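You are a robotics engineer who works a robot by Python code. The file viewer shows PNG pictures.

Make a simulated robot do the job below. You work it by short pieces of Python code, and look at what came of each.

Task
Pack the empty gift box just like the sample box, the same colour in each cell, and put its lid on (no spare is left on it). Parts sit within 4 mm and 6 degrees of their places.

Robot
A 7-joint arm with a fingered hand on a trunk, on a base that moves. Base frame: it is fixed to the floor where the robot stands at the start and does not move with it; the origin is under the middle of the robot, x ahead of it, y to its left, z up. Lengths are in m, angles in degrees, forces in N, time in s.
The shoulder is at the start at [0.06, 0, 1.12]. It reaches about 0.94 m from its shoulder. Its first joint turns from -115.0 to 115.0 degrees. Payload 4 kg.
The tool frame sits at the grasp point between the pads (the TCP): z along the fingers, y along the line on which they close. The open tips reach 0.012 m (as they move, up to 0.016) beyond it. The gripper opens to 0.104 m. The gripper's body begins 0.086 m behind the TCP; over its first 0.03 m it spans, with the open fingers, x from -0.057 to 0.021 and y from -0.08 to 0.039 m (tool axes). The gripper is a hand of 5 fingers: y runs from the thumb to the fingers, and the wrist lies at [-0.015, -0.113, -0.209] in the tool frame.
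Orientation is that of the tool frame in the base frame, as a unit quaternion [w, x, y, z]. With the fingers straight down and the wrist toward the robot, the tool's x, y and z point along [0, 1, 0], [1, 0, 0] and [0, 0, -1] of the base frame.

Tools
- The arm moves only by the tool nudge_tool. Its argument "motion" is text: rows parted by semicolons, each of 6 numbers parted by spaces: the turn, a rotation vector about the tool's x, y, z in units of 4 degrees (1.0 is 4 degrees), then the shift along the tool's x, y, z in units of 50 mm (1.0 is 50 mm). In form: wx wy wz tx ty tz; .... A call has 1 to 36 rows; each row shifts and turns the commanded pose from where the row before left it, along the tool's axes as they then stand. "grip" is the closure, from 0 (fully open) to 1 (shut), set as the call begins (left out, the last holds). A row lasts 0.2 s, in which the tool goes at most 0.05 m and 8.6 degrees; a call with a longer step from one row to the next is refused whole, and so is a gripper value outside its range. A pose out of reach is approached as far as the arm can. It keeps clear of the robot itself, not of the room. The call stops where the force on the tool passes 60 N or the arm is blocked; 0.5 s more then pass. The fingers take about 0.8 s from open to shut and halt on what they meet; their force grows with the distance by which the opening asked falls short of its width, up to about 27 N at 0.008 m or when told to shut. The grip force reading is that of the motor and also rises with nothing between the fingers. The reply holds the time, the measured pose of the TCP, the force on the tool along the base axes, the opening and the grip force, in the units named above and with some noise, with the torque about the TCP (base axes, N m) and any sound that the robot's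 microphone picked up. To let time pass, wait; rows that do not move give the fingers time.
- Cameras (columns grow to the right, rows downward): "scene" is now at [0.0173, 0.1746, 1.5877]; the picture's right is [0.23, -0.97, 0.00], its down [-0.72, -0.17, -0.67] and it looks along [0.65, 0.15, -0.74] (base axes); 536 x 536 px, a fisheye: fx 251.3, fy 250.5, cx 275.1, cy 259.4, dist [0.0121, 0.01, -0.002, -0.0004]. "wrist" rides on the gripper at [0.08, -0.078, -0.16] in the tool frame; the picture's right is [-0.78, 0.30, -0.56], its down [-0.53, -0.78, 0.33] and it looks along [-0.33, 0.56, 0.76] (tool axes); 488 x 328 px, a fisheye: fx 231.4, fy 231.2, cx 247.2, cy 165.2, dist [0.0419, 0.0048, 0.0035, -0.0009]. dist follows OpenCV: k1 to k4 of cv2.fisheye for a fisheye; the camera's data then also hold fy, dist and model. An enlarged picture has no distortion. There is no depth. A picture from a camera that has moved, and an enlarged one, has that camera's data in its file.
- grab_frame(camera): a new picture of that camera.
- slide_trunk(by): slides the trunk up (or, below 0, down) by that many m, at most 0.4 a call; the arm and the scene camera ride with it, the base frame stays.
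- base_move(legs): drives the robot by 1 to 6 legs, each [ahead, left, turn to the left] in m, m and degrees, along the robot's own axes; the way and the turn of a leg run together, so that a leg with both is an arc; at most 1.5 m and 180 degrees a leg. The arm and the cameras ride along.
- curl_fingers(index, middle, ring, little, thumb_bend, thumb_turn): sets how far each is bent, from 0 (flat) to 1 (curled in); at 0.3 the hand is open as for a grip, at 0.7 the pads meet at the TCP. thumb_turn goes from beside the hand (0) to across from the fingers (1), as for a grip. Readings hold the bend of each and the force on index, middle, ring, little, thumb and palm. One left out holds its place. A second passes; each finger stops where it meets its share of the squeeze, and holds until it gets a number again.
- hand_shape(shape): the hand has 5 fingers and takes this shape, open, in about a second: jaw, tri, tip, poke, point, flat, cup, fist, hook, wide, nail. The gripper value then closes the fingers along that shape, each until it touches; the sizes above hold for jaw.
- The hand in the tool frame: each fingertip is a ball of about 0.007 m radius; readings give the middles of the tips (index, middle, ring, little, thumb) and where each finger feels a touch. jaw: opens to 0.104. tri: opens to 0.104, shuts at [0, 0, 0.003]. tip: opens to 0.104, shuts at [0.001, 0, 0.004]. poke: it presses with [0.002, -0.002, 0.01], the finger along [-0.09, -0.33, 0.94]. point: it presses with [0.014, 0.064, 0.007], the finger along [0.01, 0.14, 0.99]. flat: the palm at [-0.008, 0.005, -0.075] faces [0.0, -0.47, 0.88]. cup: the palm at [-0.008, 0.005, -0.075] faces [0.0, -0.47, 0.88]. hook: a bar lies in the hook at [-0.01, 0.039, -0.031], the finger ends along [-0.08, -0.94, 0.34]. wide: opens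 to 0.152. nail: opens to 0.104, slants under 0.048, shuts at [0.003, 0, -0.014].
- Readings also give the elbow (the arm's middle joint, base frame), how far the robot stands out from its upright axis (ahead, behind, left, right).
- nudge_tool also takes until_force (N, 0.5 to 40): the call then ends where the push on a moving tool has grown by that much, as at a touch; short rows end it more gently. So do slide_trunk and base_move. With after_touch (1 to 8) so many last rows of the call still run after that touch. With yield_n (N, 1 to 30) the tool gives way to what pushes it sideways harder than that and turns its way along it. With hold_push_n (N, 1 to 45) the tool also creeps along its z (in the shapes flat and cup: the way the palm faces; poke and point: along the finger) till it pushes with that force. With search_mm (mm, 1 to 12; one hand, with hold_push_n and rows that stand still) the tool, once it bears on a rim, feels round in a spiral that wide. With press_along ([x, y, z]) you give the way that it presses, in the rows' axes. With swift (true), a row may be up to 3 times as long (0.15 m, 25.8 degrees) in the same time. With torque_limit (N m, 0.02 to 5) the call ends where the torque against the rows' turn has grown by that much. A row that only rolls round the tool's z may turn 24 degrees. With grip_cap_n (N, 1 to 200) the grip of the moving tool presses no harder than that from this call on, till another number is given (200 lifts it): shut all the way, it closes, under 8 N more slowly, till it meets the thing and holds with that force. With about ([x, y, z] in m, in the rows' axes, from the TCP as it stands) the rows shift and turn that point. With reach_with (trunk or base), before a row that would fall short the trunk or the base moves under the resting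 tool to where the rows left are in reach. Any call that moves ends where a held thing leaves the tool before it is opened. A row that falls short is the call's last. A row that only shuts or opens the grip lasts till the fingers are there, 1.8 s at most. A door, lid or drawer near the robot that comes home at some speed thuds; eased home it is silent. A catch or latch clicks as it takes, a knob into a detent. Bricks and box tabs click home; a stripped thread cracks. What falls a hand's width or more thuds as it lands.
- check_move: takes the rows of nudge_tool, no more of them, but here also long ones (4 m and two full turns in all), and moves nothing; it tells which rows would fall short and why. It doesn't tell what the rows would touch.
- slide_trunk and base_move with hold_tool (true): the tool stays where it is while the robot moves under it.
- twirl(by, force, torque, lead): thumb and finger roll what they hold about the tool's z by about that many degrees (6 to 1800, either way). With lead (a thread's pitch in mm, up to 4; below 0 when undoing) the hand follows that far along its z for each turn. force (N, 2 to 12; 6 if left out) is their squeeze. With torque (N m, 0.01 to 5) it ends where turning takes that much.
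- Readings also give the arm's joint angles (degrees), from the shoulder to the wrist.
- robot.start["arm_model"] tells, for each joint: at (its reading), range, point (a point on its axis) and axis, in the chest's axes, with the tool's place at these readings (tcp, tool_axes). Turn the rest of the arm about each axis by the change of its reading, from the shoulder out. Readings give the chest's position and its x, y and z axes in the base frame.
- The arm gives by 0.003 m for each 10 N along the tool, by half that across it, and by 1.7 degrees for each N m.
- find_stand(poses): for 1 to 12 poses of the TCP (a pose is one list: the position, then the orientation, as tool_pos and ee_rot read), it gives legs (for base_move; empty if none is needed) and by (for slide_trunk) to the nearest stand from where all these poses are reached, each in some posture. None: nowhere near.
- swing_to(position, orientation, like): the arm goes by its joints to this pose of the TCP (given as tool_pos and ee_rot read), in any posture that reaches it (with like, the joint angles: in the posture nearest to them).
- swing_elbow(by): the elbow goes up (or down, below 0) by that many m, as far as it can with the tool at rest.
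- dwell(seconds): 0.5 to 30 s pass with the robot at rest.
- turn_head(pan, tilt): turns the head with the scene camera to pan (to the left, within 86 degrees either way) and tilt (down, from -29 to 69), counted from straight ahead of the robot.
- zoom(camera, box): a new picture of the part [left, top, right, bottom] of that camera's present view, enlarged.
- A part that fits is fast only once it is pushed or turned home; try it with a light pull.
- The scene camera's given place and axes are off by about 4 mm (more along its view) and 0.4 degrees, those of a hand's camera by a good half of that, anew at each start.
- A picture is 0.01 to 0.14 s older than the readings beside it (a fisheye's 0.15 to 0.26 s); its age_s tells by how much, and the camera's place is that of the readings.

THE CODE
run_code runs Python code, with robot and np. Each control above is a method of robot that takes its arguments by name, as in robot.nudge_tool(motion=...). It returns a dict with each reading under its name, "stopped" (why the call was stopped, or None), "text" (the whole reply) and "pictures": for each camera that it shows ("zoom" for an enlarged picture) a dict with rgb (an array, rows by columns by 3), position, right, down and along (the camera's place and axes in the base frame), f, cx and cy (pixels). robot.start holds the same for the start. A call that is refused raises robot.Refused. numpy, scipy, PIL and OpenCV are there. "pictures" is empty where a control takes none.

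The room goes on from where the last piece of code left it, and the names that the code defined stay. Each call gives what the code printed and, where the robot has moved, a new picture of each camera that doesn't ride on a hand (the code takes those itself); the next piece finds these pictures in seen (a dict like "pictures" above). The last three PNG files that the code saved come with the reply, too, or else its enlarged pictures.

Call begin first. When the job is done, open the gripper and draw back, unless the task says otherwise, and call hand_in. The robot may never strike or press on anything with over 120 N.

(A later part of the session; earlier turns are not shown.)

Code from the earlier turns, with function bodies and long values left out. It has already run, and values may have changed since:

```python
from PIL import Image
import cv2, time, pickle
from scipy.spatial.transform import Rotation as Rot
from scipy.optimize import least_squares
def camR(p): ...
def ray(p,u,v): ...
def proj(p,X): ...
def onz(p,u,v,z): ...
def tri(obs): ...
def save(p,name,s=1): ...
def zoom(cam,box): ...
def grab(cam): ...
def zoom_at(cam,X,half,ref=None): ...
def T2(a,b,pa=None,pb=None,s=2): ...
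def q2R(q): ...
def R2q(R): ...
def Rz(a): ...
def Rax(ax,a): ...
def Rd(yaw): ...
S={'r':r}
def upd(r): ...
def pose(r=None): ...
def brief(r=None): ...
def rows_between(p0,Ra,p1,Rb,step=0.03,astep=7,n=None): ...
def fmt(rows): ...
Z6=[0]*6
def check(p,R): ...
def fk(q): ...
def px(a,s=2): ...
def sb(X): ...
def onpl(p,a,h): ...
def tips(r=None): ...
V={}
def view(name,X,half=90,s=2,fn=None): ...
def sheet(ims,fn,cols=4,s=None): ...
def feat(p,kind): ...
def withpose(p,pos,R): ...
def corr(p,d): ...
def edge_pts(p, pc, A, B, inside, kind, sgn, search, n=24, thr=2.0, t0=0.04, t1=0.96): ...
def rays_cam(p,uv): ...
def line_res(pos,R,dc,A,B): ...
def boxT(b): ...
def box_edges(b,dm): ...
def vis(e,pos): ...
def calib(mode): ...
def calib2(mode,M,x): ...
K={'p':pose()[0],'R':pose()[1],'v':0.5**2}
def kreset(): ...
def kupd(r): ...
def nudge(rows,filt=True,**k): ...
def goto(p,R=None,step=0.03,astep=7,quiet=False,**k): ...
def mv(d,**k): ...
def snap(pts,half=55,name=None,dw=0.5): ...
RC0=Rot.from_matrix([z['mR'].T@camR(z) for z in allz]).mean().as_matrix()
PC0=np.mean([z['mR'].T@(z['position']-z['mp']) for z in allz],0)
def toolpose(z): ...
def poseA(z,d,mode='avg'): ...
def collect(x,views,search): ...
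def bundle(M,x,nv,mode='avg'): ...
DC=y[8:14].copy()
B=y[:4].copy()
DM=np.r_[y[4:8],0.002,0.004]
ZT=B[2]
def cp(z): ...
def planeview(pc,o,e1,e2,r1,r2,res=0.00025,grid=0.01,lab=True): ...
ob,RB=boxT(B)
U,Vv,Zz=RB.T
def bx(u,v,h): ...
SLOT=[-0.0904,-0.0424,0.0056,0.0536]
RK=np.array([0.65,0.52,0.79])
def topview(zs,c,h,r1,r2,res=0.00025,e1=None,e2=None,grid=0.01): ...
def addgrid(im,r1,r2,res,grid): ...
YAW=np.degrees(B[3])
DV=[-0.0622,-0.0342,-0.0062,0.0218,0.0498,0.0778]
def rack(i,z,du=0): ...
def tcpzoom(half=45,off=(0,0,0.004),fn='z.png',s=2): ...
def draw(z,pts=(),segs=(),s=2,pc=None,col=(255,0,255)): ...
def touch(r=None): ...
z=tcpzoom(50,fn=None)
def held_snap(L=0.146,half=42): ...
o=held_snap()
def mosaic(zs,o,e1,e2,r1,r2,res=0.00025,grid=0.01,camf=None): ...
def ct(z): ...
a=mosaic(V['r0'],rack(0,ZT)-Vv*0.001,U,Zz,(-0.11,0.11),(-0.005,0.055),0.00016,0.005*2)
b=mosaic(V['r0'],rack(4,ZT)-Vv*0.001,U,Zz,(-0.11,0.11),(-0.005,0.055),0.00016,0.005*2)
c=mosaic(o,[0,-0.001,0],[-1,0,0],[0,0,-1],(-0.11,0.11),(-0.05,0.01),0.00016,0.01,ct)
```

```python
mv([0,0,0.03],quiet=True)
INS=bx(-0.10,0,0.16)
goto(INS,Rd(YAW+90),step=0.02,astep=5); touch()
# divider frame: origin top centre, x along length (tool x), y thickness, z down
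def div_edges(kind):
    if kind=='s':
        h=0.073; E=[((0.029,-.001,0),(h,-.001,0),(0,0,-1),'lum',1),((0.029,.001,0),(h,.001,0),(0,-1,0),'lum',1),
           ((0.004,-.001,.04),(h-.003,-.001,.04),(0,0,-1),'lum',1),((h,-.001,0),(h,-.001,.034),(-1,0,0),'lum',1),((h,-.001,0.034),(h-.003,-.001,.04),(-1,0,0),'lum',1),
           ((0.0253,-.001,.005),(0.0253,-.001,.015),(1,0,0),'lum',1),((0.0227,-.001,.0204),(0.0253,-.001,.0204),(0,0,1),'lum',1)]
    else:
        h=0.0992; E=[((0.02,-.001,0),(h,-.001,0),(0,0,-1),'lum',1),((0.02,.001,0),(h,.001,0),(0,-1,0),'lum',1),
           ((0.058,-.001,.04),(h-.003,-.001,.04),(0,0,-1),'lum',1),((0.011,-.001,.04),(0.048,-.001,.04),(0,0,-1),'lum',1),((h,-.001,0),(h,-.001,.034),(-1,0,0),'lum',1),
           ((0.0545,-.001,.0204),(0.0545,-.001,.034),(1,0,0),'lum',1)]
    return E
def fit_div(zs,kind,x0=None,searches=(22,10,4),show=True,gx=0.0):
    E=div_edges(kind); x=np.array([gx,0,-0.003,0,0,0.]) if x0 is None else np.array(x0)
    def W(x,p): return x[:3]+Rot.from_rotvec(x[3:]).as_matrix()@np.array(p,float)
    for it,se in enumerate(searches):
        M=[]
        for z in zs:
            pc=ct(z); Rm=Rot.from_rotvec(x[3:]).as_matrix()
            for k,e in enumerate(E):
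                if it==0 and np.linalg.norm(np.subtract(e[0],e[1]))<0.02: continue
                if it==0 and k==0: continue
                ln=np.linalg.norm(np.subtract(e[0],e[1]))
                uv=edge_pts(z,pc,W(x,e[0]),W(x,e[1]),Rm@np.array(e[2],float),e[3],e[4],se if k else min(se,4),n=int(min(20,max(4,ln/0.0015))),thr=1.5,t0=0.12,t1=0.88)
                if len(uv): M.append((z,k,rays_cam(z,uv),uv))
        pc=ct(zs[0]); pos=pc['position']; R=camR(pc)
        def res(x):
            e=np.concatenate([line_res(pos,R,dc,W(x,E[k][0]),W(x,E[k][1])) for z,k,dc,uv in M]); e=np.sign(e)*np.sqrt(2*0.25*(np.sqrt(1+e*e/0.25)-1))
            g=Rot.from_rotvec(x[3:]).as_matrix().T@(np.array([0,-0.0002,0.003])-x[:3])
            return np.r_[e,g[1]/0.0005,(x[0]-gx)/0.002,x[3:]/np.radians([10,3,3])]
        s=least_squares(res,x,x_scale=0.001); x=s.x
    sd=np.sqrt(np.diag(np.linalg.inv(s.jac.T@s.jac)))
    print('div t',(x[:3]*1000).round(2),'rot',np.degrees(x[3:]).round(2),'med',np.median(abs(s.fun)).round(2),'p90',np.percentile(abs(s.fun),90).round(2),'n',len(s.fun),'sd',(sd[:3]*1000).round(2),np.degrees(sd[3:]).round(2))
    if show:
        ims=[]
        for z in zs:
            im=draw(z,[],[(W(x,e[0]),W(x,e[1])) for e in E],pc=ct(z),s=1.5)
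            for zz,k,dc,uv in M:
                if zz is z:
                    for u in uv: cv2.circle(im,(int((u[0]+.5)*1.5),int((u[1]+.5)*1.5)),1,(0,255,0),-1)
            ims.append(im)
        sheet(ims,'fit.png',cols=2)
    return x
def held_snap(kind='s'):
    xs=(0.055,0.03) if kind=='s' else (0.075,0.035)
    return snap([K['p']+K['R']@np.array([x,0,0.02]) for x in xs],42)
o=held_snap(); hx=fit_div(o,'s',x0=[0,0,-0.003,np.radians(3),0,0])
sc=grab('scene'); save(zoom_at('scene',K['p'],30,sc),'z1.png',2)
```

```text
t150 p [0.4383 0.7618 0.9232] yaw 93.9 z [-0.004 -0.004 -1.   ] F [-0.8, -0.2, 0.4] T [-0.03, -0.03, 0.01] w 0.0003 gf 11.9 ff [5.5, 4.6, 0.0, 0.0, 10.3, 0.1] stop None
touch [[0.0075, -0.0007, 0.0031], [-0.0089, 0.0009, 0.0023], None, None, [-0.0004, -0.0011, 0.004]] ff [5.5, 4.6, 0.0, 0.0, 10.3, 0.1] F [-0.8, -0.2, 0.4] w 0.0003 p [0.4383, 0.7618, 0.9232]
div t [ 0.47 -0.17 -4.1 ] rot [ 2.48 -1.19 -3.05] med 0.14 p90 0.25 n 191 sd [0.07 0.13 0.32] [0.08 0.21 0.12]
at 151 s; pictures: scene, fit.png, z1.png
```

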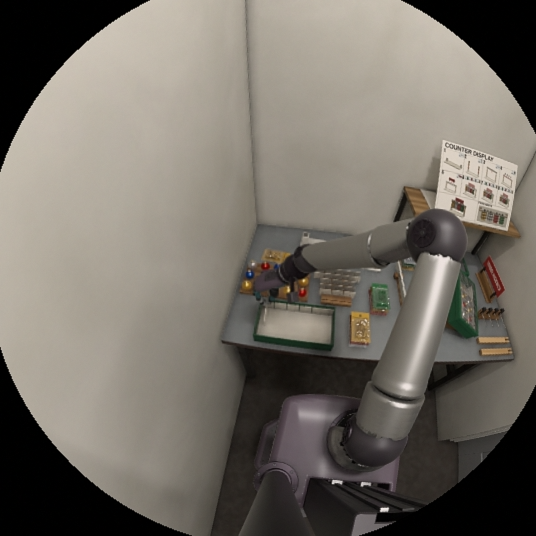

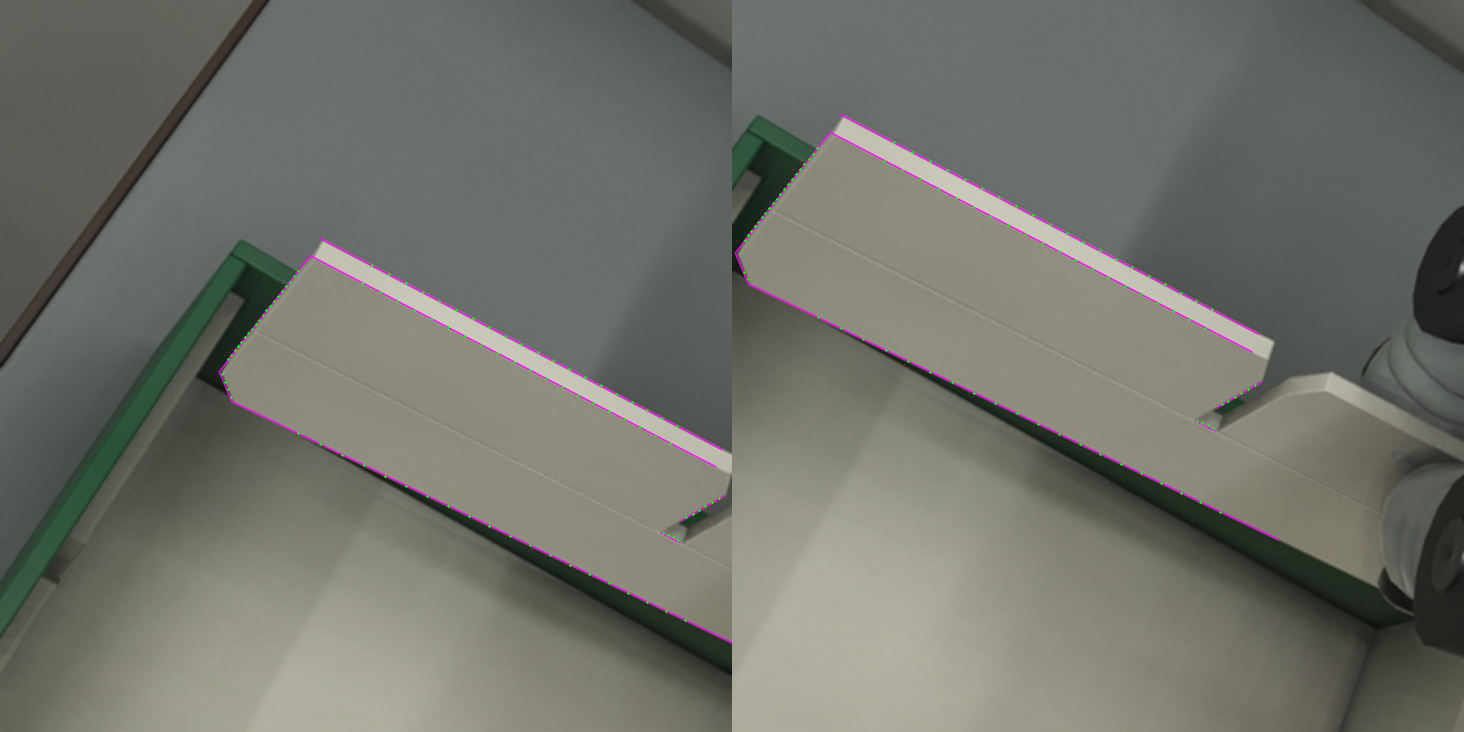

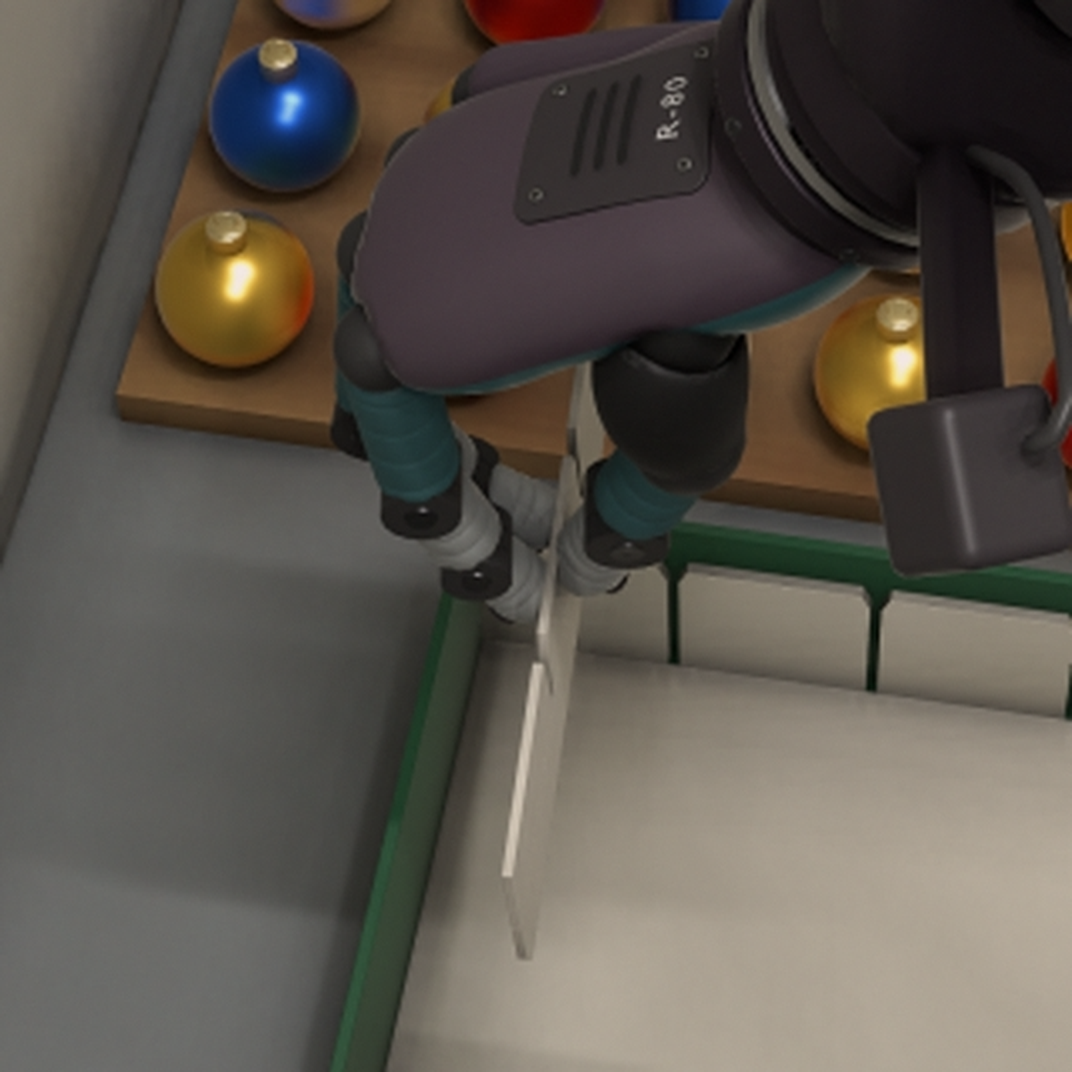

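```python
def fit_box(zs,b=None,searches=(10,4),show=False):
    b=np.array(B if b is None else b); b_=b.copy()
    for se in searches:
        M=[];E=box_edges(b,DM)
        for z in zs:
            pc=cp(z)
            for k,e in E.items():
                if vis(e,pc['position']) and not(k.startswith('fs') and S.get('nofloor')):
                    uv=edge_pts(z,pc,*e[:5],se,n=50,thr=3)
                    if len(uv)>2: M.append((z,k,rays_cam(z,uv),uv,pc['position'],camR(pc)))
        def res(b):
            E=box_edges(b,DM); e=np.concatenate([line_res(pos,R,dc,E[k][0],E[k][1]) for z,k,dc,uv,pos,R in M])
            e=np.sign(e)*np.sqrt(0.5*np.log1p(e*e/0.5))
            return np.r_[e,(b-b_)/[0.003,0.003,0.0005,0.02]]
        s=least_squares(res,b,x_scale=0.001); b=s.x
    print('box d',((b-B)[:3]*1000).round(2),'yaw',np.degrees(b[3]).round(2),'med',np.median(abs(s.fun)).round(2),'n',len(s.fun),sorted(set(m[1] for m in M)))
    if show:
        ims=[]
        for z in zs:
            im=draw(z,[],[(e[0],e[1]) for e in box_edges(b,DM).values()],s=1.4)
            for m in M:
                if m[0] is z:
                    for u in m[3]: cv2.circle(im,(int((u[0]+.5)*1.4),int((u[1]+.5)*1.4)),1,(255,255,0),-1)
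            ims.append(im)
        sheet(ims,'box.png',cols=2)
    return b
def div_target(b,kind,i,lift):
    o,Rb=boxT(b); u,v,zz=Rb.T
    if kind=='s': return o+Rb@np.array([SLOT[i],0,0.0423+lift]),np.c_[-v,-u,-zz]
    return o+Rb@np.array([-0.0372,[0.024,-0.024][i],0.0423+lift]),np.c_[-u,v,-zz]
def tool_for(Tp,TR,hx):
    Rh=Rot.from_rotvec(hx[3:]).as_matrix(); R=TR@Rh.T; return Tp-R@hx[:3],R
def div_err(z,b,hx,kind,i):
    tp,tR=toolpose(z); Tp,TR=div_target(b,kind,i,0); p=tp+tR@hx[:3]; R=tR@Rot.from_rotvec(hx[3:]).as_matrix()
    h=0.073 if kind=='s' else 0.099
    ends=[TR.T@(p+R@np.array([s*h,0,0.04])-Tp)-[s*h,0,0.04] for s in(1,-1)]
    print('bottom ends err mm (along,across,down)',(ends[0]*1000).round(1),(ends[1]*1000).round(1),'rot',np.degrees(Rot.from_matrix(TR.T@R).as_rotvec()).round(2))
    return ends
def look(kind,i,hx,show=True,refit=True):
    xs=(0.055,0.03) if kind=='s' else (0.075,0.035)
    pts=[K['p']+K['R']@np.array([x,0,0.02]) for x in xs]
    o=snap(pts,42)
    ob_=snap([bx(-0.12,-0.05,0.05),bx(-0.12,0.06,0.05),bx(0.0,-0.06,0.05),bx(0.0,0.06,0.05),bx(0.11,0,0.05)],62,dw=0)
    if refit: hx=fit_div(o,kind,x0=hx,searches=(8,4),show=show)
    b=fit_box(ob_+o[:1],show=False)
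    e=div_err(o[0],b,hx,kind,i)
    K['p'],K['R']=[a.copy() for a in toolpose(o[0])]; K['v']=0.1
    return hx,b,e
def scene_zoom(X,half=26,fn='z1.png'):
    sc=grab('scene'); z=zoom_at('scene',X,half,sc); save(z,fn,2); return z
p,R=tool_for(*div_target(B,'s',0,0.060),hx); goto(p,R,step=0.012,astep=2)
hx,b,e=look('s',0,hx); zs=scene_zoom(bx(SLOT[0],0,0.06),30)
```

```text
t153 p [0.4407 0.7526 0.8607] yaw 91.0 z [-0.02   0.044 -0.999] F [0.8, -0.5, -0.9] T [-0.02, 0.0, 0.02] w 0.0003 gf 11.9 ff [5.6, 4.7, 0.0, 0.1, 10.4, 0.0] stop None
div t [ 0.41 -0.02 -3.77] rot [ 2.43 -1.23 -3.05] med 0.22 p90 0.3 n 191 sd [0.07 0.13 0.32] [0.08 0.2  0.11]
box d [1.37 0.49 0.04] yaw 3.8 med 0.11 n 89 ['ol1', 'os-1']
bottom ends err mm (along,across,down) [ -0.2  -0.5 -60.5] [ -0.2   0.3 -60.9] rot [-0.13 -0.15 -0.3 ]
at 154 s; pictures: scene, fit.png, z1.png
```

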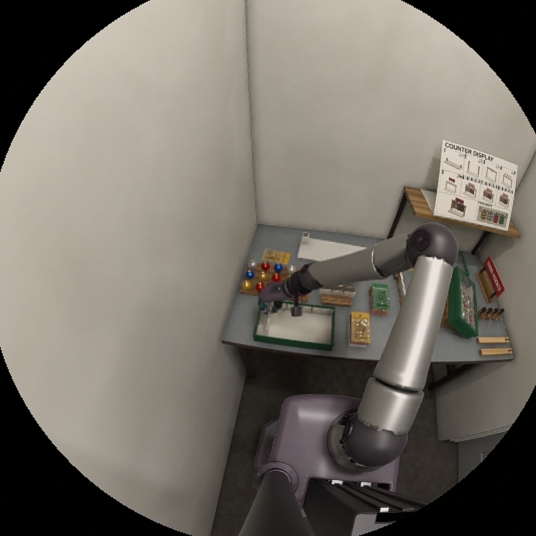

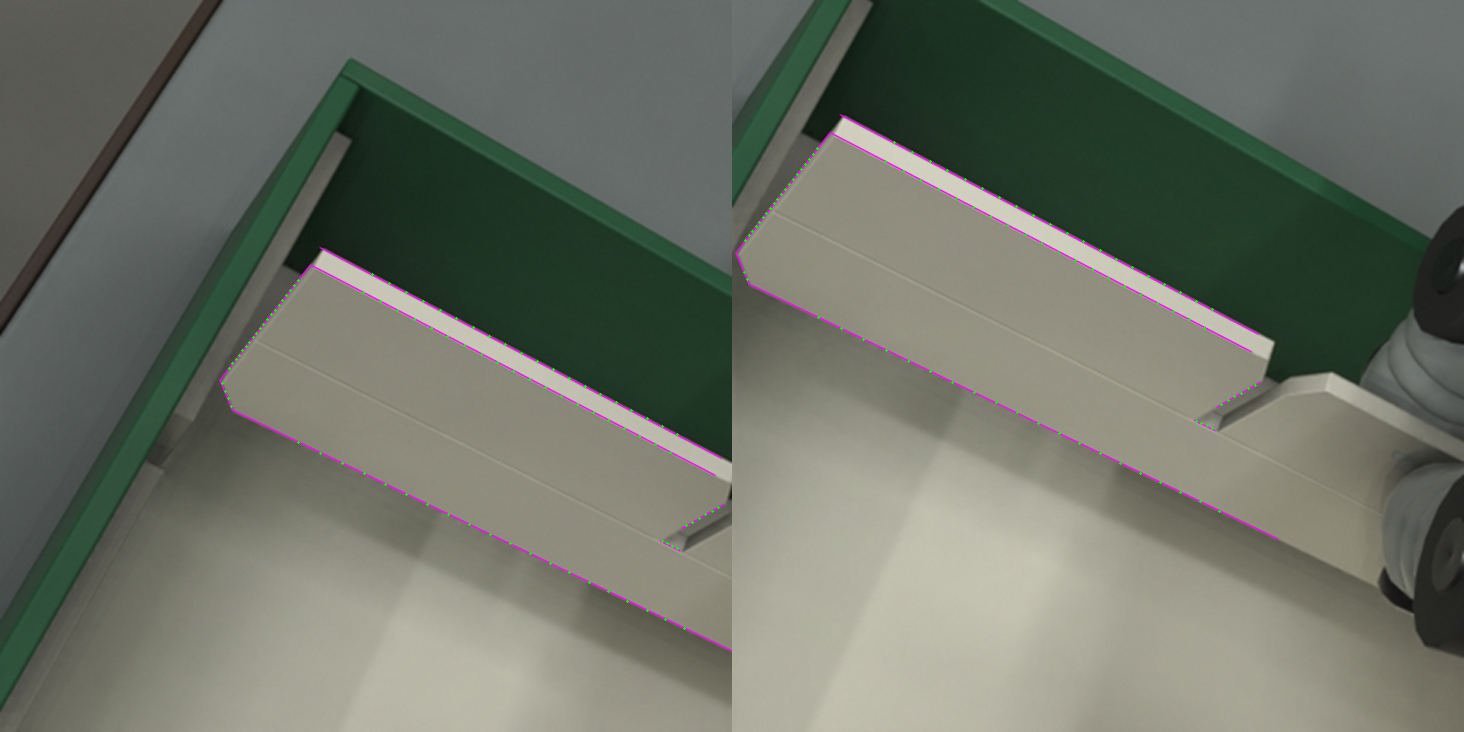

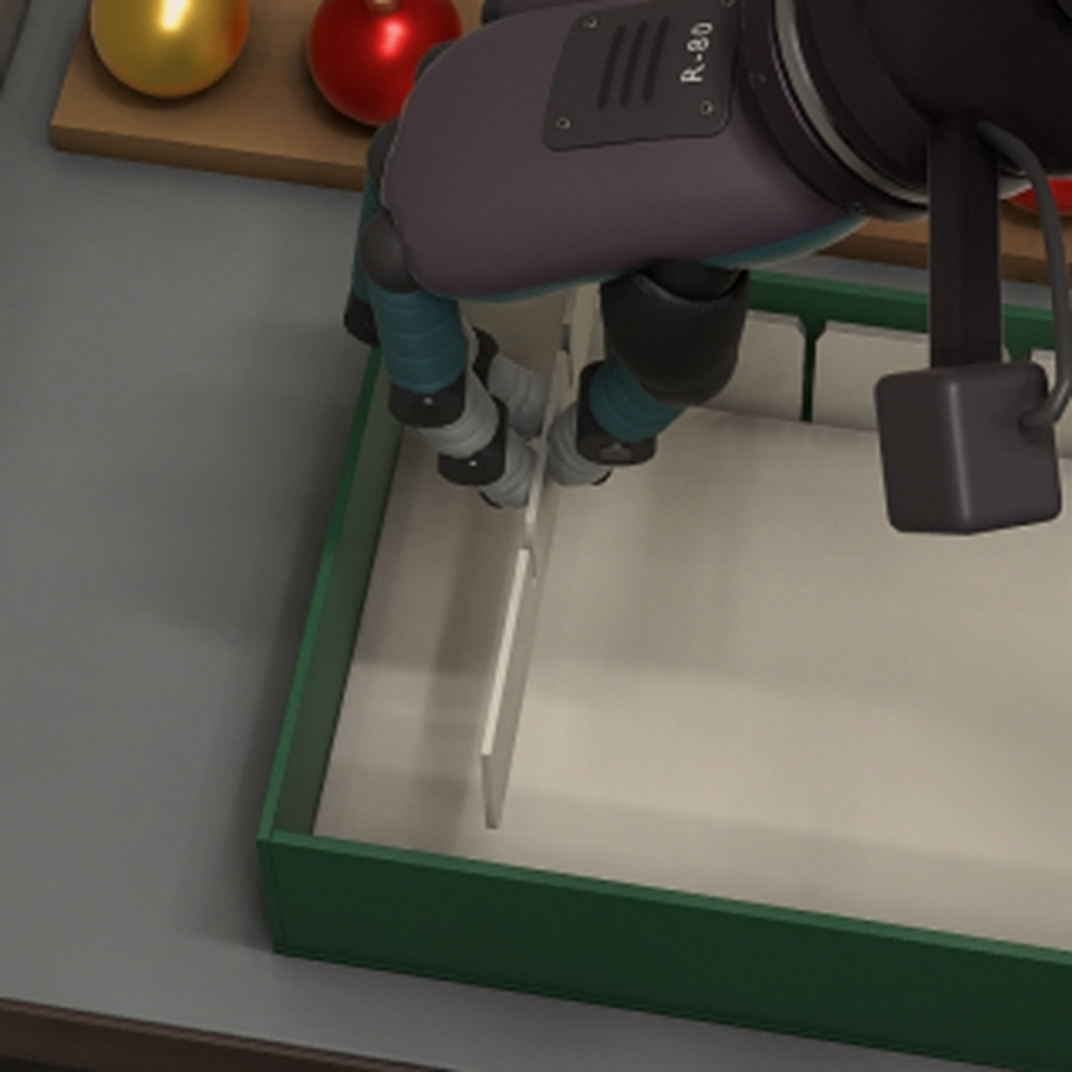

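```python
def box_edges(b,dm):
    o,Rb=boxT(b); L,Wd,H,t,fl,li=dm; f=lambda *x:o+Rb@np.array(x); E={}
    for s in(1,-1):
        E['ol%d'%s]=(f(-L/2,s*Wd/2,H),f(L/2,s*Wd/2,H),-s*Rb[:,1],'green',1,('in',s*Rb[:,1]))
        E['os%d'%s]=(f(s*L/2,-Wd/2,H),f(s*L/2,Wd/2,H),-s*Rb[:,0],'green',1,('in',s*Rb[:,0]))
        E['fs%d'%s]=(f(s*(L/2-t),-Wd/2+0.01,fl),f(s*(L/2-t),Wd/2-0.01,fl),s*Rb[:,0],'green',1,('in',s*Rb[:,0]))
        E['bs%d'%s]=(f(s*L/2,-Wd/2,0),f(s*L/2,Wd/2,0),np.array([0,0,1.]),'green',1,('out',s*Rb[:,0]))
        E['il%d'%s]=(f(-L/2+t,s*(Wd/2-t),H),f(L/2-t,s*(Wd/2-t),H),s*Rb[:,1],'green',1,('out0',s*Rb[:,1]))
    return E
def vis(e,pos):
    m,nv=e[5]; d=(pos-e[0])@nv
    return d<-0.005 if m=='in' else d>(0.03 if m=='out' else 0.002)
p,R=tool_for(*div_target(b,'s',0,0.042),hx); goto(p,R,step=0.003,astep=2,until_force=2.5)
hx,b,e=look('s',0,hx); zs=scene_zoom(bx(SLOT[0],0,0.06),30)
```

```text
t156 p [0.4382 0.7514 0.8416] yaw 90.4 z [-0.022  0.044 -0.999] F [0.6, -0.6, -0.1] T [0.03, -0.02, 0.03] w 0.0003 gf 12.1 ff [5.6, 4.7, 0.0, 0.1, 10.3, 0.0] stop None
div t [ 0.42  0.11 -3.5 ] rot [ 2.5  -1.6  -2.95] med 0.13 p90 0.35 n 182 sd [0.07 0.14 0.33] [0.08 0.24 0.12]
box d [ 0.35  0.42 -0.34] yaw 3.72 med 0.12 n 136 ['il-1', 'ol1', 'os-1']
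bottom ends err mm (along,across,down) [  0.6  -0.2 -40.7] [  0.6  -0.9 -41.6] rot [-0.05 -0.38  0.28]
at 156 s; pictures: scene, fit.png, z1.png
```

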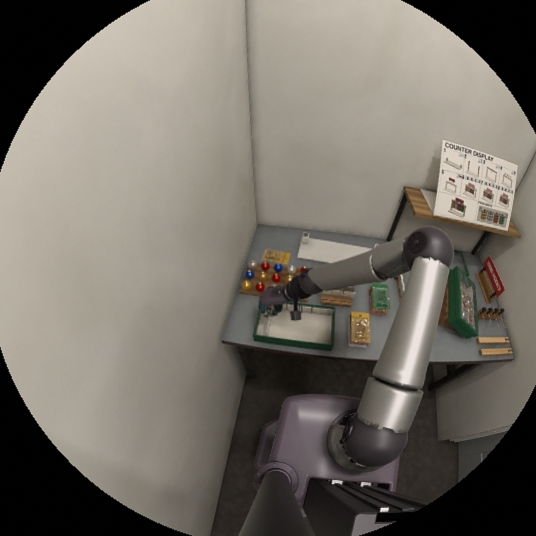

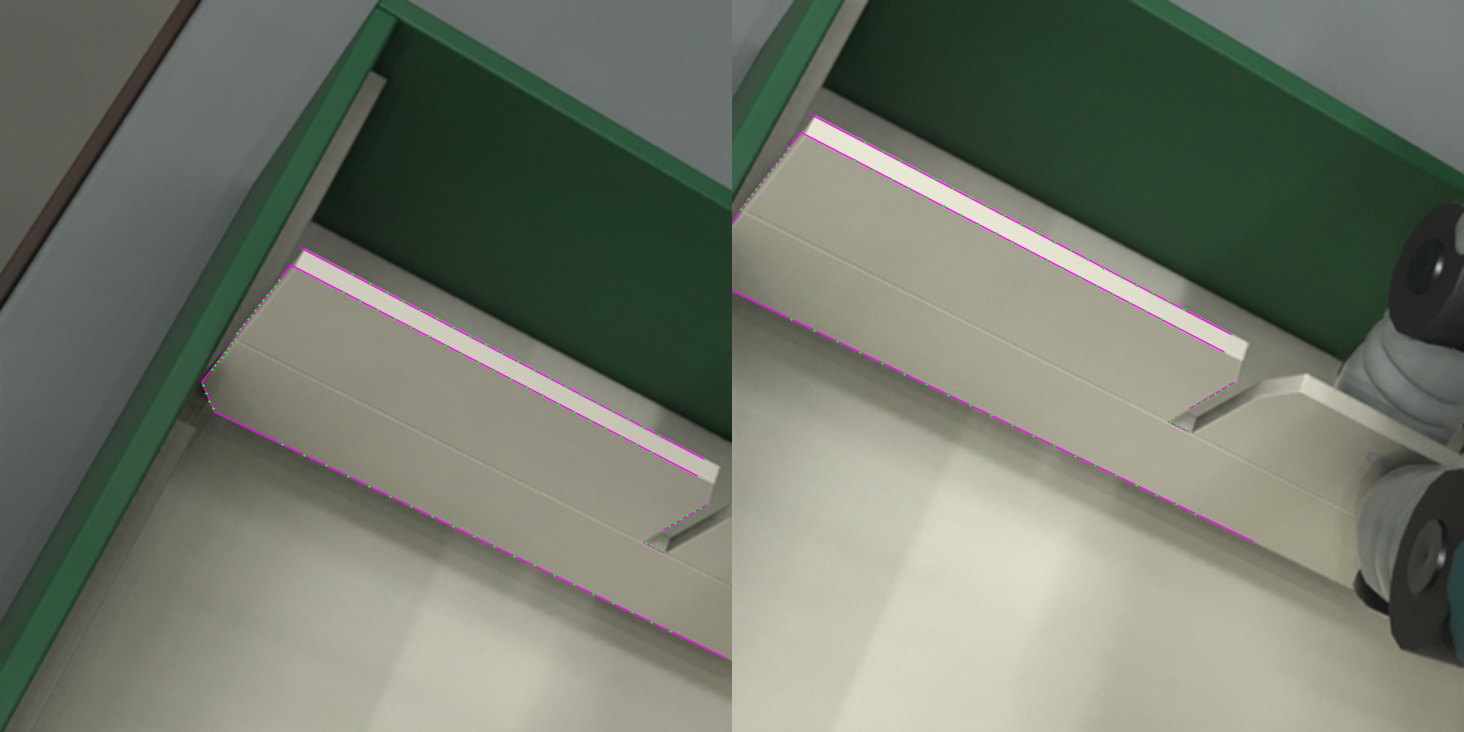

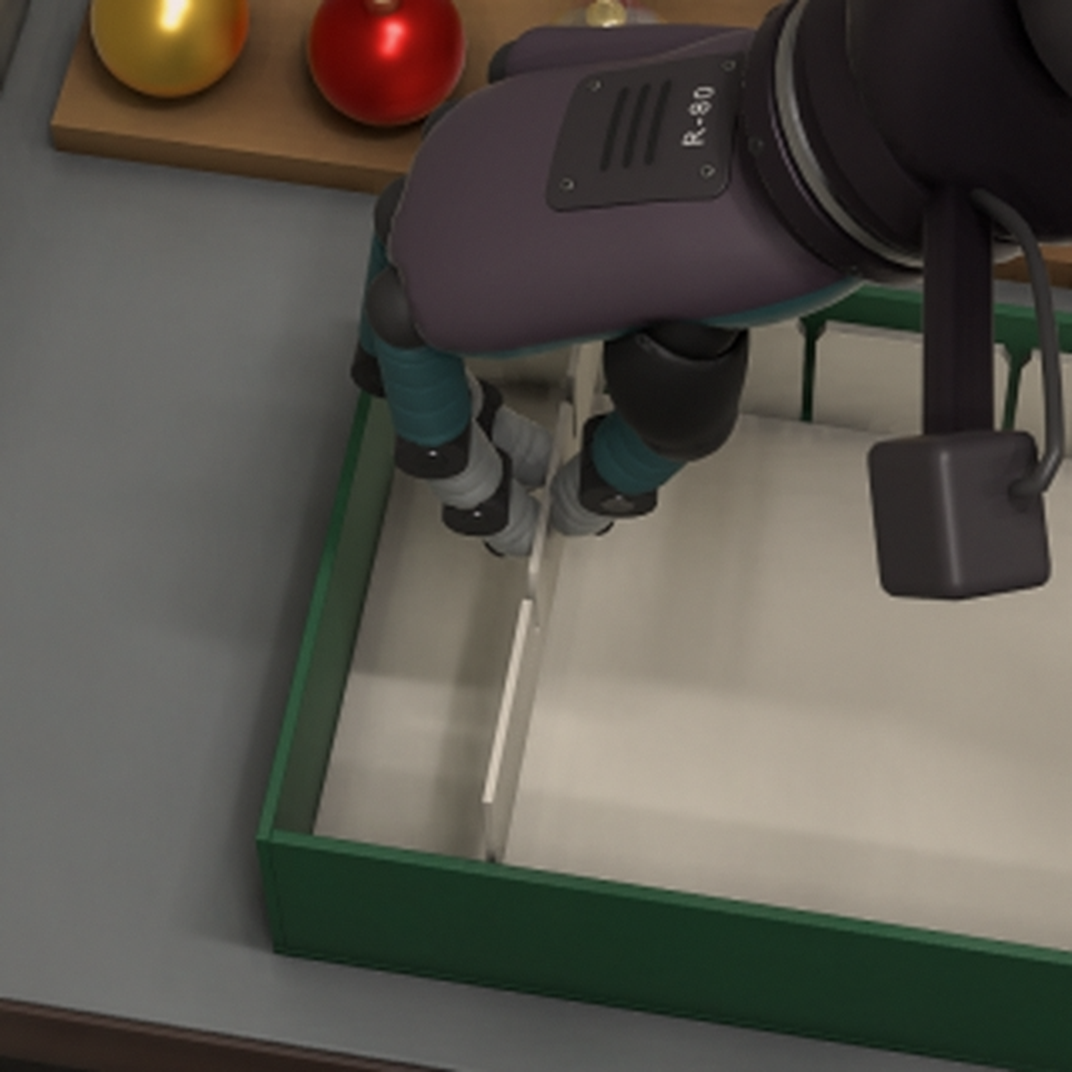

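```python
def down_to(b,kind,i,hx,lift,f=3,step=0.003):
    p,R=tool_for(*div_target(b,kind,i,lift),hx)
    r=goto(p,K['R'],step=step,until_force=f,quiet=True); st=r['stopped']; nudge([Z6]*3); touch(); return st
down_to(b,'s',0,hx,0.022)
hx2,b,e=look('s',0,hx); zs=scene_zoom(bx(SLOT[0],0,0.06),30)
```

```text
touch [[0.007, -0.0006, 0.0031], [-0.0092, 0.0005, 0.0031], None, None, [-0.0006, -0.0017, 0.0032]] ff [5.5, 4.6, 0.1, 0.0, 10.2, 0.0] F [-0.1, -0.41, 0.21] w 0.0003 p [0.4407, 0.7517, 0.8214]
div t [ 0.15  0.49 -2.53] rot [ 3.35 -0.76 -3.07] med 0.1 p90 0.31 n 187 sd [0.07 0.14 0.33] [0.08 0.23 0.13]
box d [ 1.15  1.27 -0.01] yaw 3.61 med 0.1 n 118 ['il-1', 'ol1', 'os-1']
bottom ends err mm (along,across,down) [  0.1  -0.4 -20.8] [  0.1  -0.4 -19.8] rot [0.83 0.41 0.01]
at 159 s; pictures: scene, fit.png, z1.png
```

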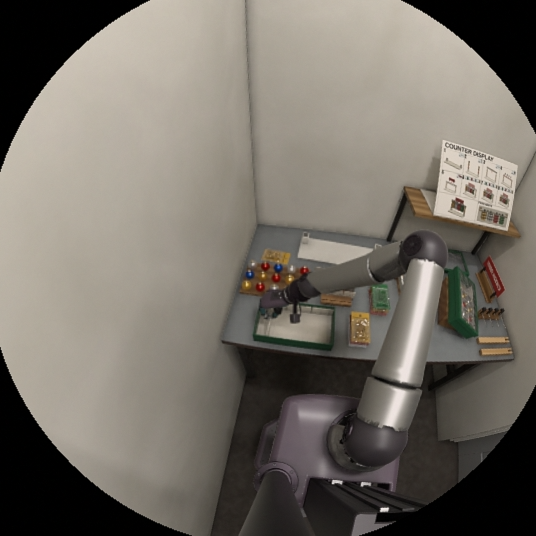

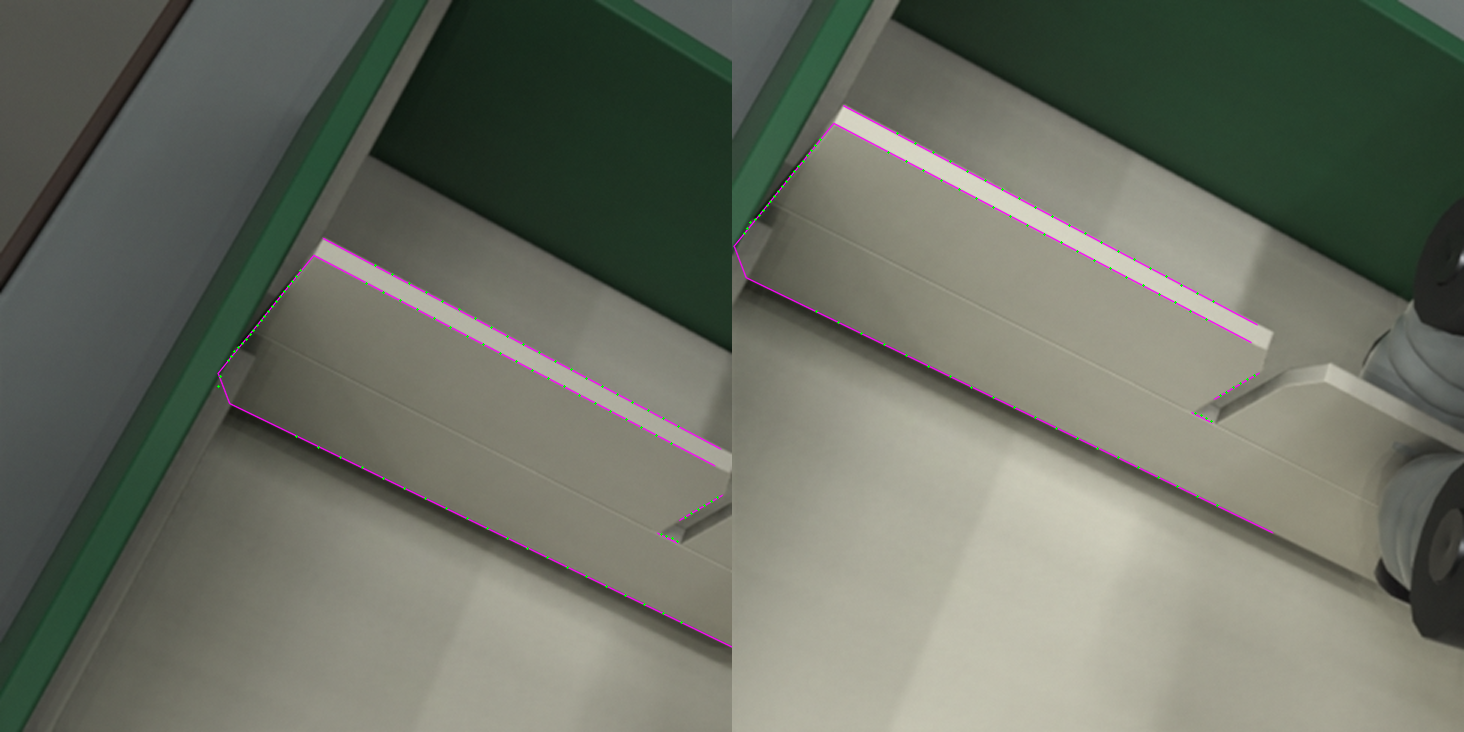

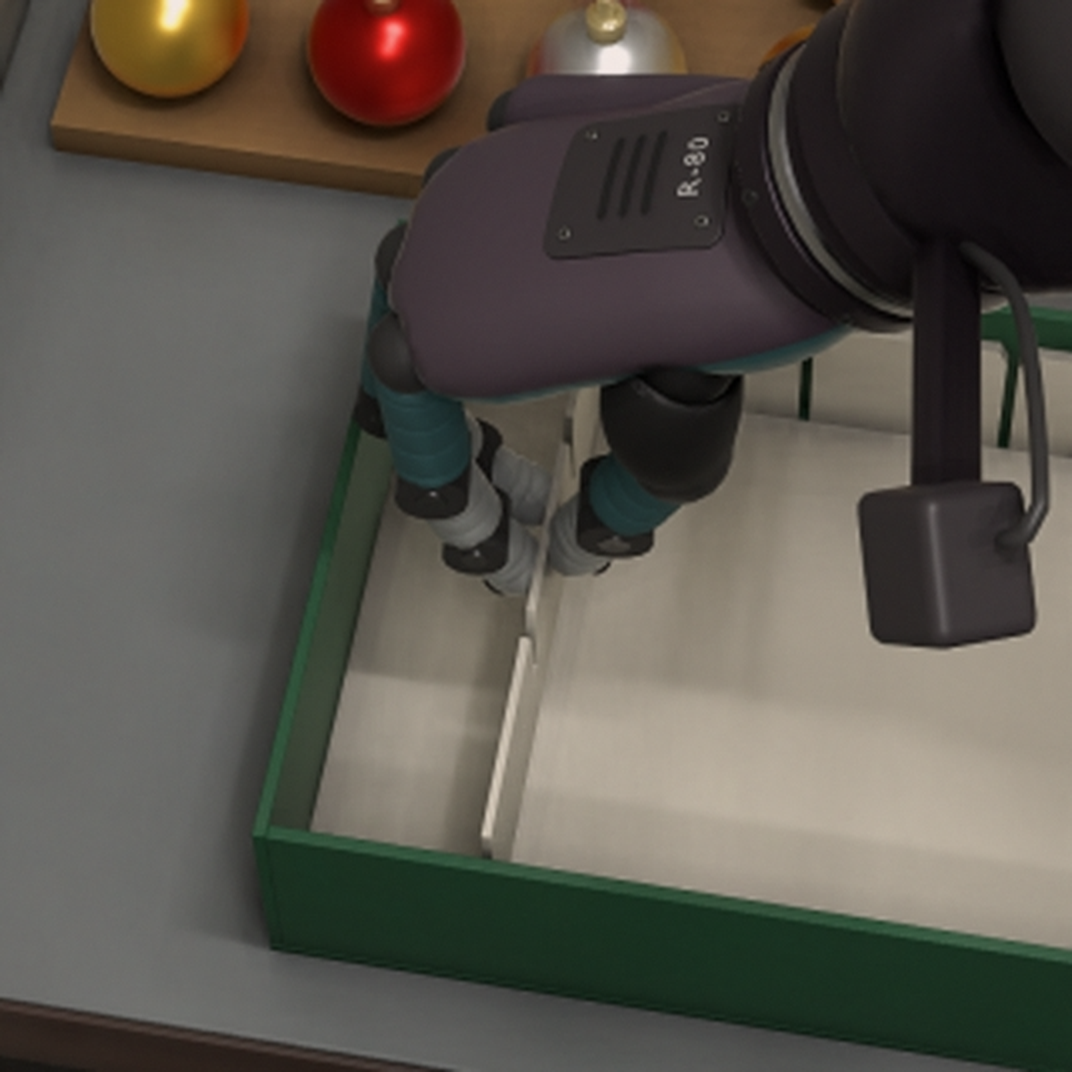

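```python
mv([0,0,-0.022],step=0.003,until_force=3,quiet=True); nudge([Z6]*3); touch()
hx2,b,e=look('s',0,hx2)
```

```text
touch [[0.0064, -0.0003, 0.0023], [-0.0091, 0.0013, 0.003], None, None, [-0.0007, -0.0006, 0.0029]] ff [5.8, 4.8, 0.0, 0.0, 10.3, 0.0] F [0.68, 0.34, 1.97] w 0.0003 p [0.441, 0.7531, 0.8012]
div t [-0.1  -0.13 -4.2 ] rot [ 1.59 -4.43 -1.77] med 0.22 p90 0.85 n 174 sd [0.12 0.27 0.61] [0.11 0.41 0.2 ]
box d [ 1.66  2.52 -0.03] yaw 3.51 med 0.1 n 108 ['il-1', 'ol1', 'os-1']
bottom ends err mm (along,across,down) [-2.3  0.9  3.2] [-2.  -2.3 -5.1] rot [-0.87 -3.28  1.25]
at 163 s; pictures: scene, fit.png
```

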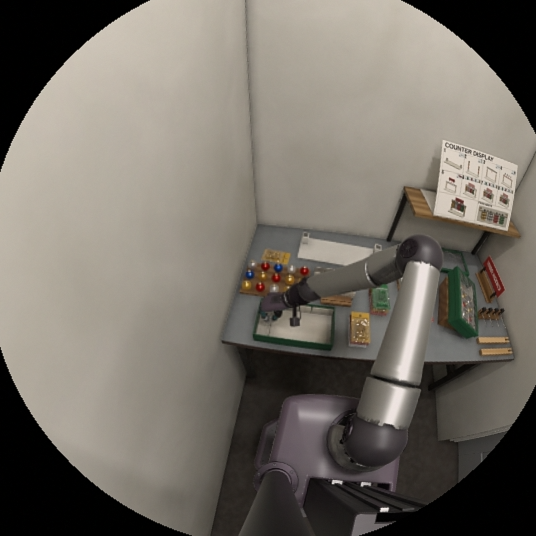

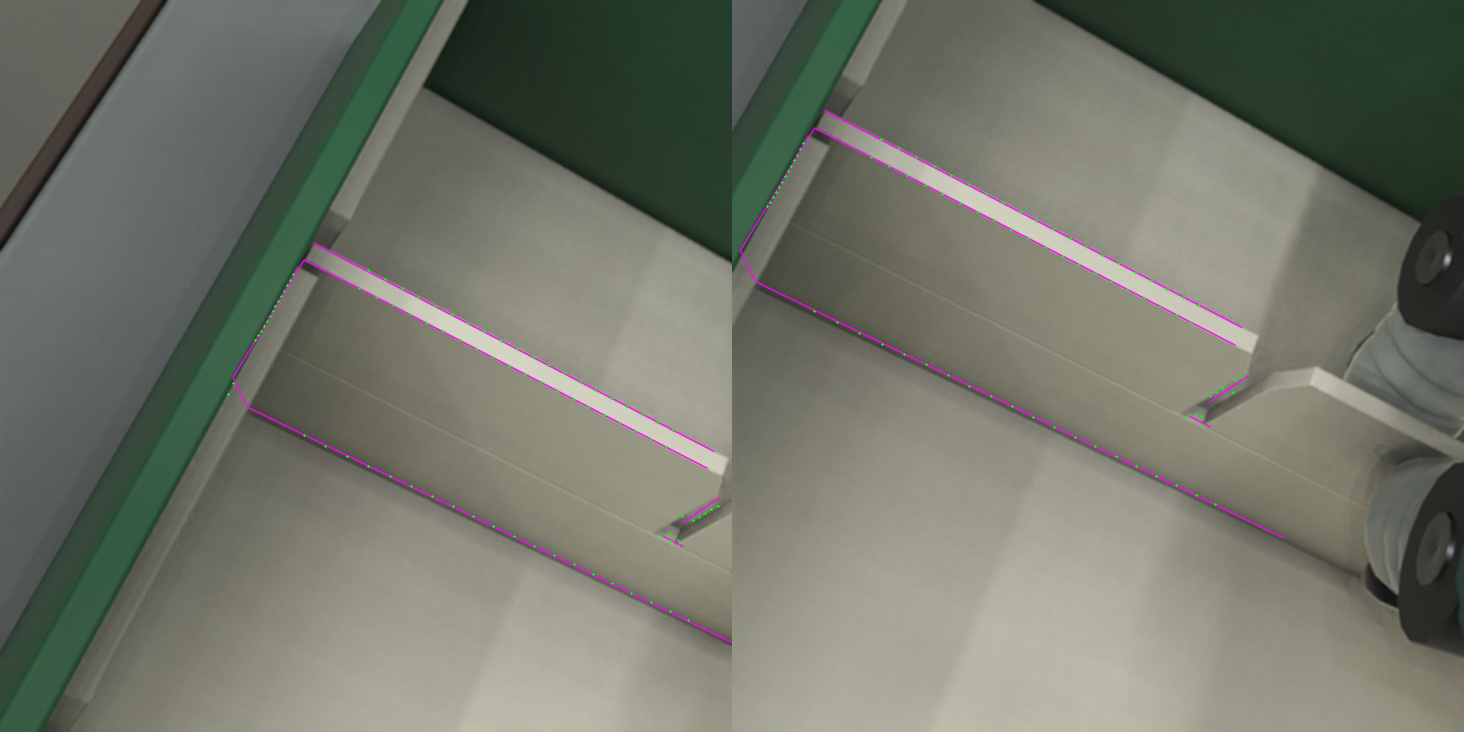

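```python
nudge([Z6]*4,grip=0.90); touch()
mv([0,0,0.03],step=0.006,quiet=True); touch()
goto(bx(-0.03,0.04,0.15),Rd(YAW+70),quiet=True)
def box_survey(fn='top.png',h=0.0423,show=False):
    global B,ob,RB,U,Vv,Zz
    o=snap([bx(-0.11,-0.05,0.04),bx(-0.11,0.05,0.04),bx(-0.02,-0.05,0.04),bx(-0.02,0.05,0.04),bx(0.09,-0.04,0.04),bx(0.09,0.04,0.04)],50)
    b=fit_box(o,searches=(16,8,4),show=show); 
    B=np.r_[b[:2],ZT,b[3]]; ob,RB=boxT(B)
    im=mosaic(o,boxT(b)[0]+[0,0,h],RB[:,0],RB[:,1],(-0.16,0.16),(-0.095,0.095),0.00022,0.02)
    Image.fromarray(im).save(fn); return o
UR,VR=U.copy(),Vv.copy()
def rack(i,z,du=0): 
    X=RK+UR*(-0.004+du)+VR*DV[i]; X[2]=z; return X
B=np.r_[b[:2],ZT,b[3]]; ob,RB=boxT(B)
o=box_survey()
```

```text
touch None ff [0.1, 0.1, 0.1, 0.0, 0.1, 0.1] F [0.3, 0.06, 0.48] w 0.0104 p [0.441, 0.7533, 0.7987]
touch None ff [0.0, 0.0, 0.0, 0.1, 0.1, 0.0] F [0.2, 0.4, -1.4] w 0.0104 p [0.4411, 0.7525, 0.8285]
box d [ 0.17 -0.57 -0.7 ] yaw 3.45 med 0.08 n 197 ['ol-1', 'ol1', 'os-1']
at 168 s; pictures: scene, top.png
```

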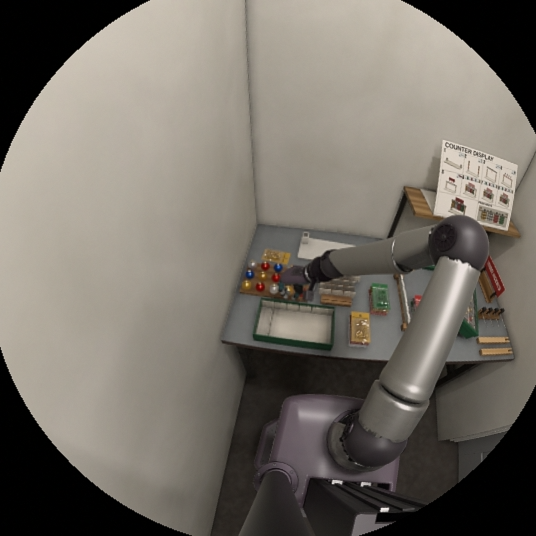

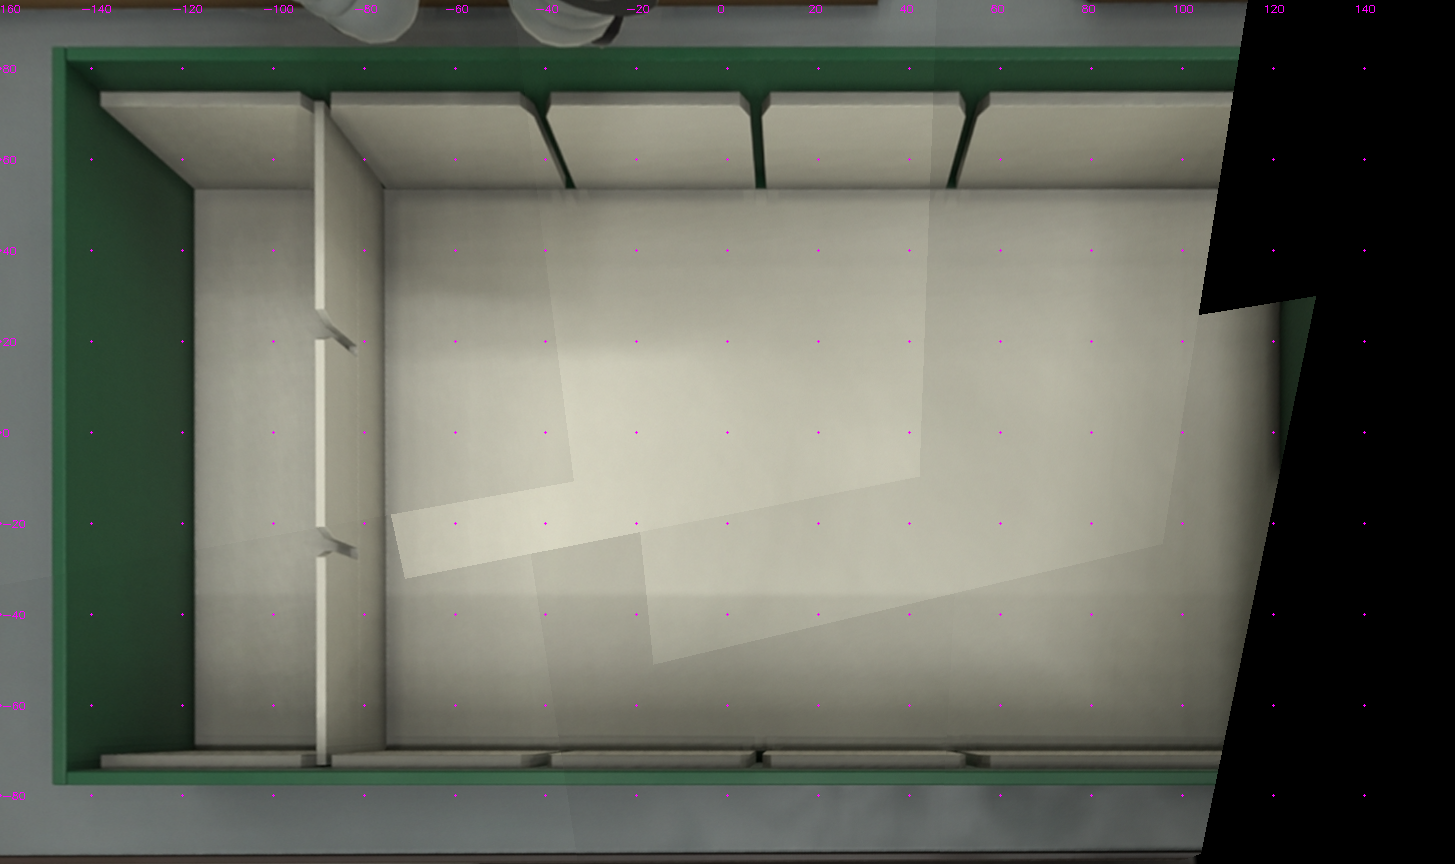

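```python
SLOT=[-0.0897,-0.0417,0.0063,0.0543]
def sync():
    w=grab('wrist'); w['mp'],w['mR']=pose(); K['p'],K['R']=[a.copy() for a in toolpose(w)]; K['v']=0.1; return w
def settle(p,R,tol=0.0006,n=2):
    for i in range(n):
        nudge([Z6]*2); sync(); e=np.array(p)-K['p']; a=np.degrees(np.linalg.norm(Rot.from_matrix(K['R'].T@R).as_rotvec()))
        if np.linalg.norm(e)<tol and a<0.3: break
        nudge(rows_between(K['p'],K['R'],p,R,0.003,1),filt=False)
    return e
def pick_div(i,du=0):
    R=Rd(3.78)
    mv([0,0,max(0,0.90-K['p'][2])+0.001],quiet=True)
    goto(rack(i,0.89,du),R,quiet=True)
    goto(rack(i,0.822,du),R,step=0.015,quiet=True)
    print('e',settle(rack(i,0.821,du)-VR*0.0005,R)*1000)
    r=goto(rack(i,0.8095,du)-VR*0.0005,R,step=0.003,until_force=2.5,quiet=True); nudge([Z6]*2); touch()
    if r['stopped']: return False
    nudge([Z6]*4,grip=0.95); touch(); sync()
    r=goto(rack(i,0.8035,du),K['R'],step=0.002,until_force=2.5,quiet=True); nudge([Z6]*3); touch()
    nudge([Z6]*4,grip=1.0,grip_cap_n=12); touch()
    r=nudge([[0,0,0,0,0,-0.004/0.05]]*7+[[0,0,0,0,0,-0.015/0.05]]*6+[Z6]*2); touch()
    return True
if pick_div(1):
    goto(bx(-0.10,0,0.16),Rd(YAW+90),step=0.02,astep=5,quiet=True); touch()
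    o=held_snap(); hx=fit_div(o,'s',x0=[0,0,-0.003,np.radians(2),0,np.radians(-1)],searches=(30,12,4))
```

```text
e [ 1.7623 -0.3932 -0.7531]
touch None ff [0.0, 0.2, 0.0, 0.0, 0.1, 0.1] F [0.37, 0.47, 0.05] w 0.0107 p [0.6167, 0.5215, 0.8084]
touch [[0.0079, 0.0022, 0.0026], [-0.0081, 0.0018, 0.0022], None, None, [0.0007, 0.0001, 0.0034]] ff [0.7, 0.5, 0.0, 0.0, 2.1, 0.1] F [-0.98, -0.13, 0.24] w 0.005 p [0.6166, 0.5216, 0.8088]
STOPPED stopped in row 3: the held thing left the tool; the commanded pose is now the measured one
t180 p [0.617  0.5215 0.8082] yaw 3.8 z [ 0.001  0.001 -1.   ] F [-0.6, -0.3, 1.5] T [-0.06, -0.09, 0.02] w 0.0039 gf 0.0 ff [0.0, 1.4, 0.0, 0.0, 0.1, 0.1] stop stopped in row 3: the held thing left the tool; the commanded pose is now the measured one
touch [None, [-0.0082, 0.0263, 0.0016], None, None, None] ff [0.0, 0.9, 0.0, 0.0, 0.0, 0.0] F [-0.29, -0.19, 1.32] w 0.0061 p [0.6166, 0.5215, 0.8083]
touch [[0.0091, 0.0008, 0.0031], [-0.0086, 0.0, 0.004], None, None, [-0.0005, -0.0009, 0.0033]] ff [5.0, 6.1, 0.1, 0.1, 10.9, 0.0] F [0.0, 0.04, 0.36] w 0.0 p [0.6167, 0.5216, 0.808]
touch [[0.0096, 0.0007, 0.0027], [-0.0079, 0.0, 0.0032], None, None, [0.0001, -0.002, 0.003]] ff [4.7, 6.4, 0.1, 0.0, 11.0, 0.0] F [-0.19, -0.11, 0.1] w 0.0 p [0.6158, 0.5216, 0.9262]
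touch [[0.0082, 0.0008, 0.0027], [-0.0081, -0.0003, 0.003], None, None, [0.0003, -0.0003, 0.0034]] ff [4.2, 6.1, 0.1, 0.1, 10.5, 0.0] F [0.9, -0.1, -0.8] w 0.0 p [0.4414, 0.763, 0.9195]
div t [0.05 0.05 1.16] rot [ 4.22 -0.98  4.27] med 0.15 p90 0.24 n 193 sd [0.08 0.15 0.32] [0.08 0.19 0.11]
at 190 s; pictures: scene, fit.png
```

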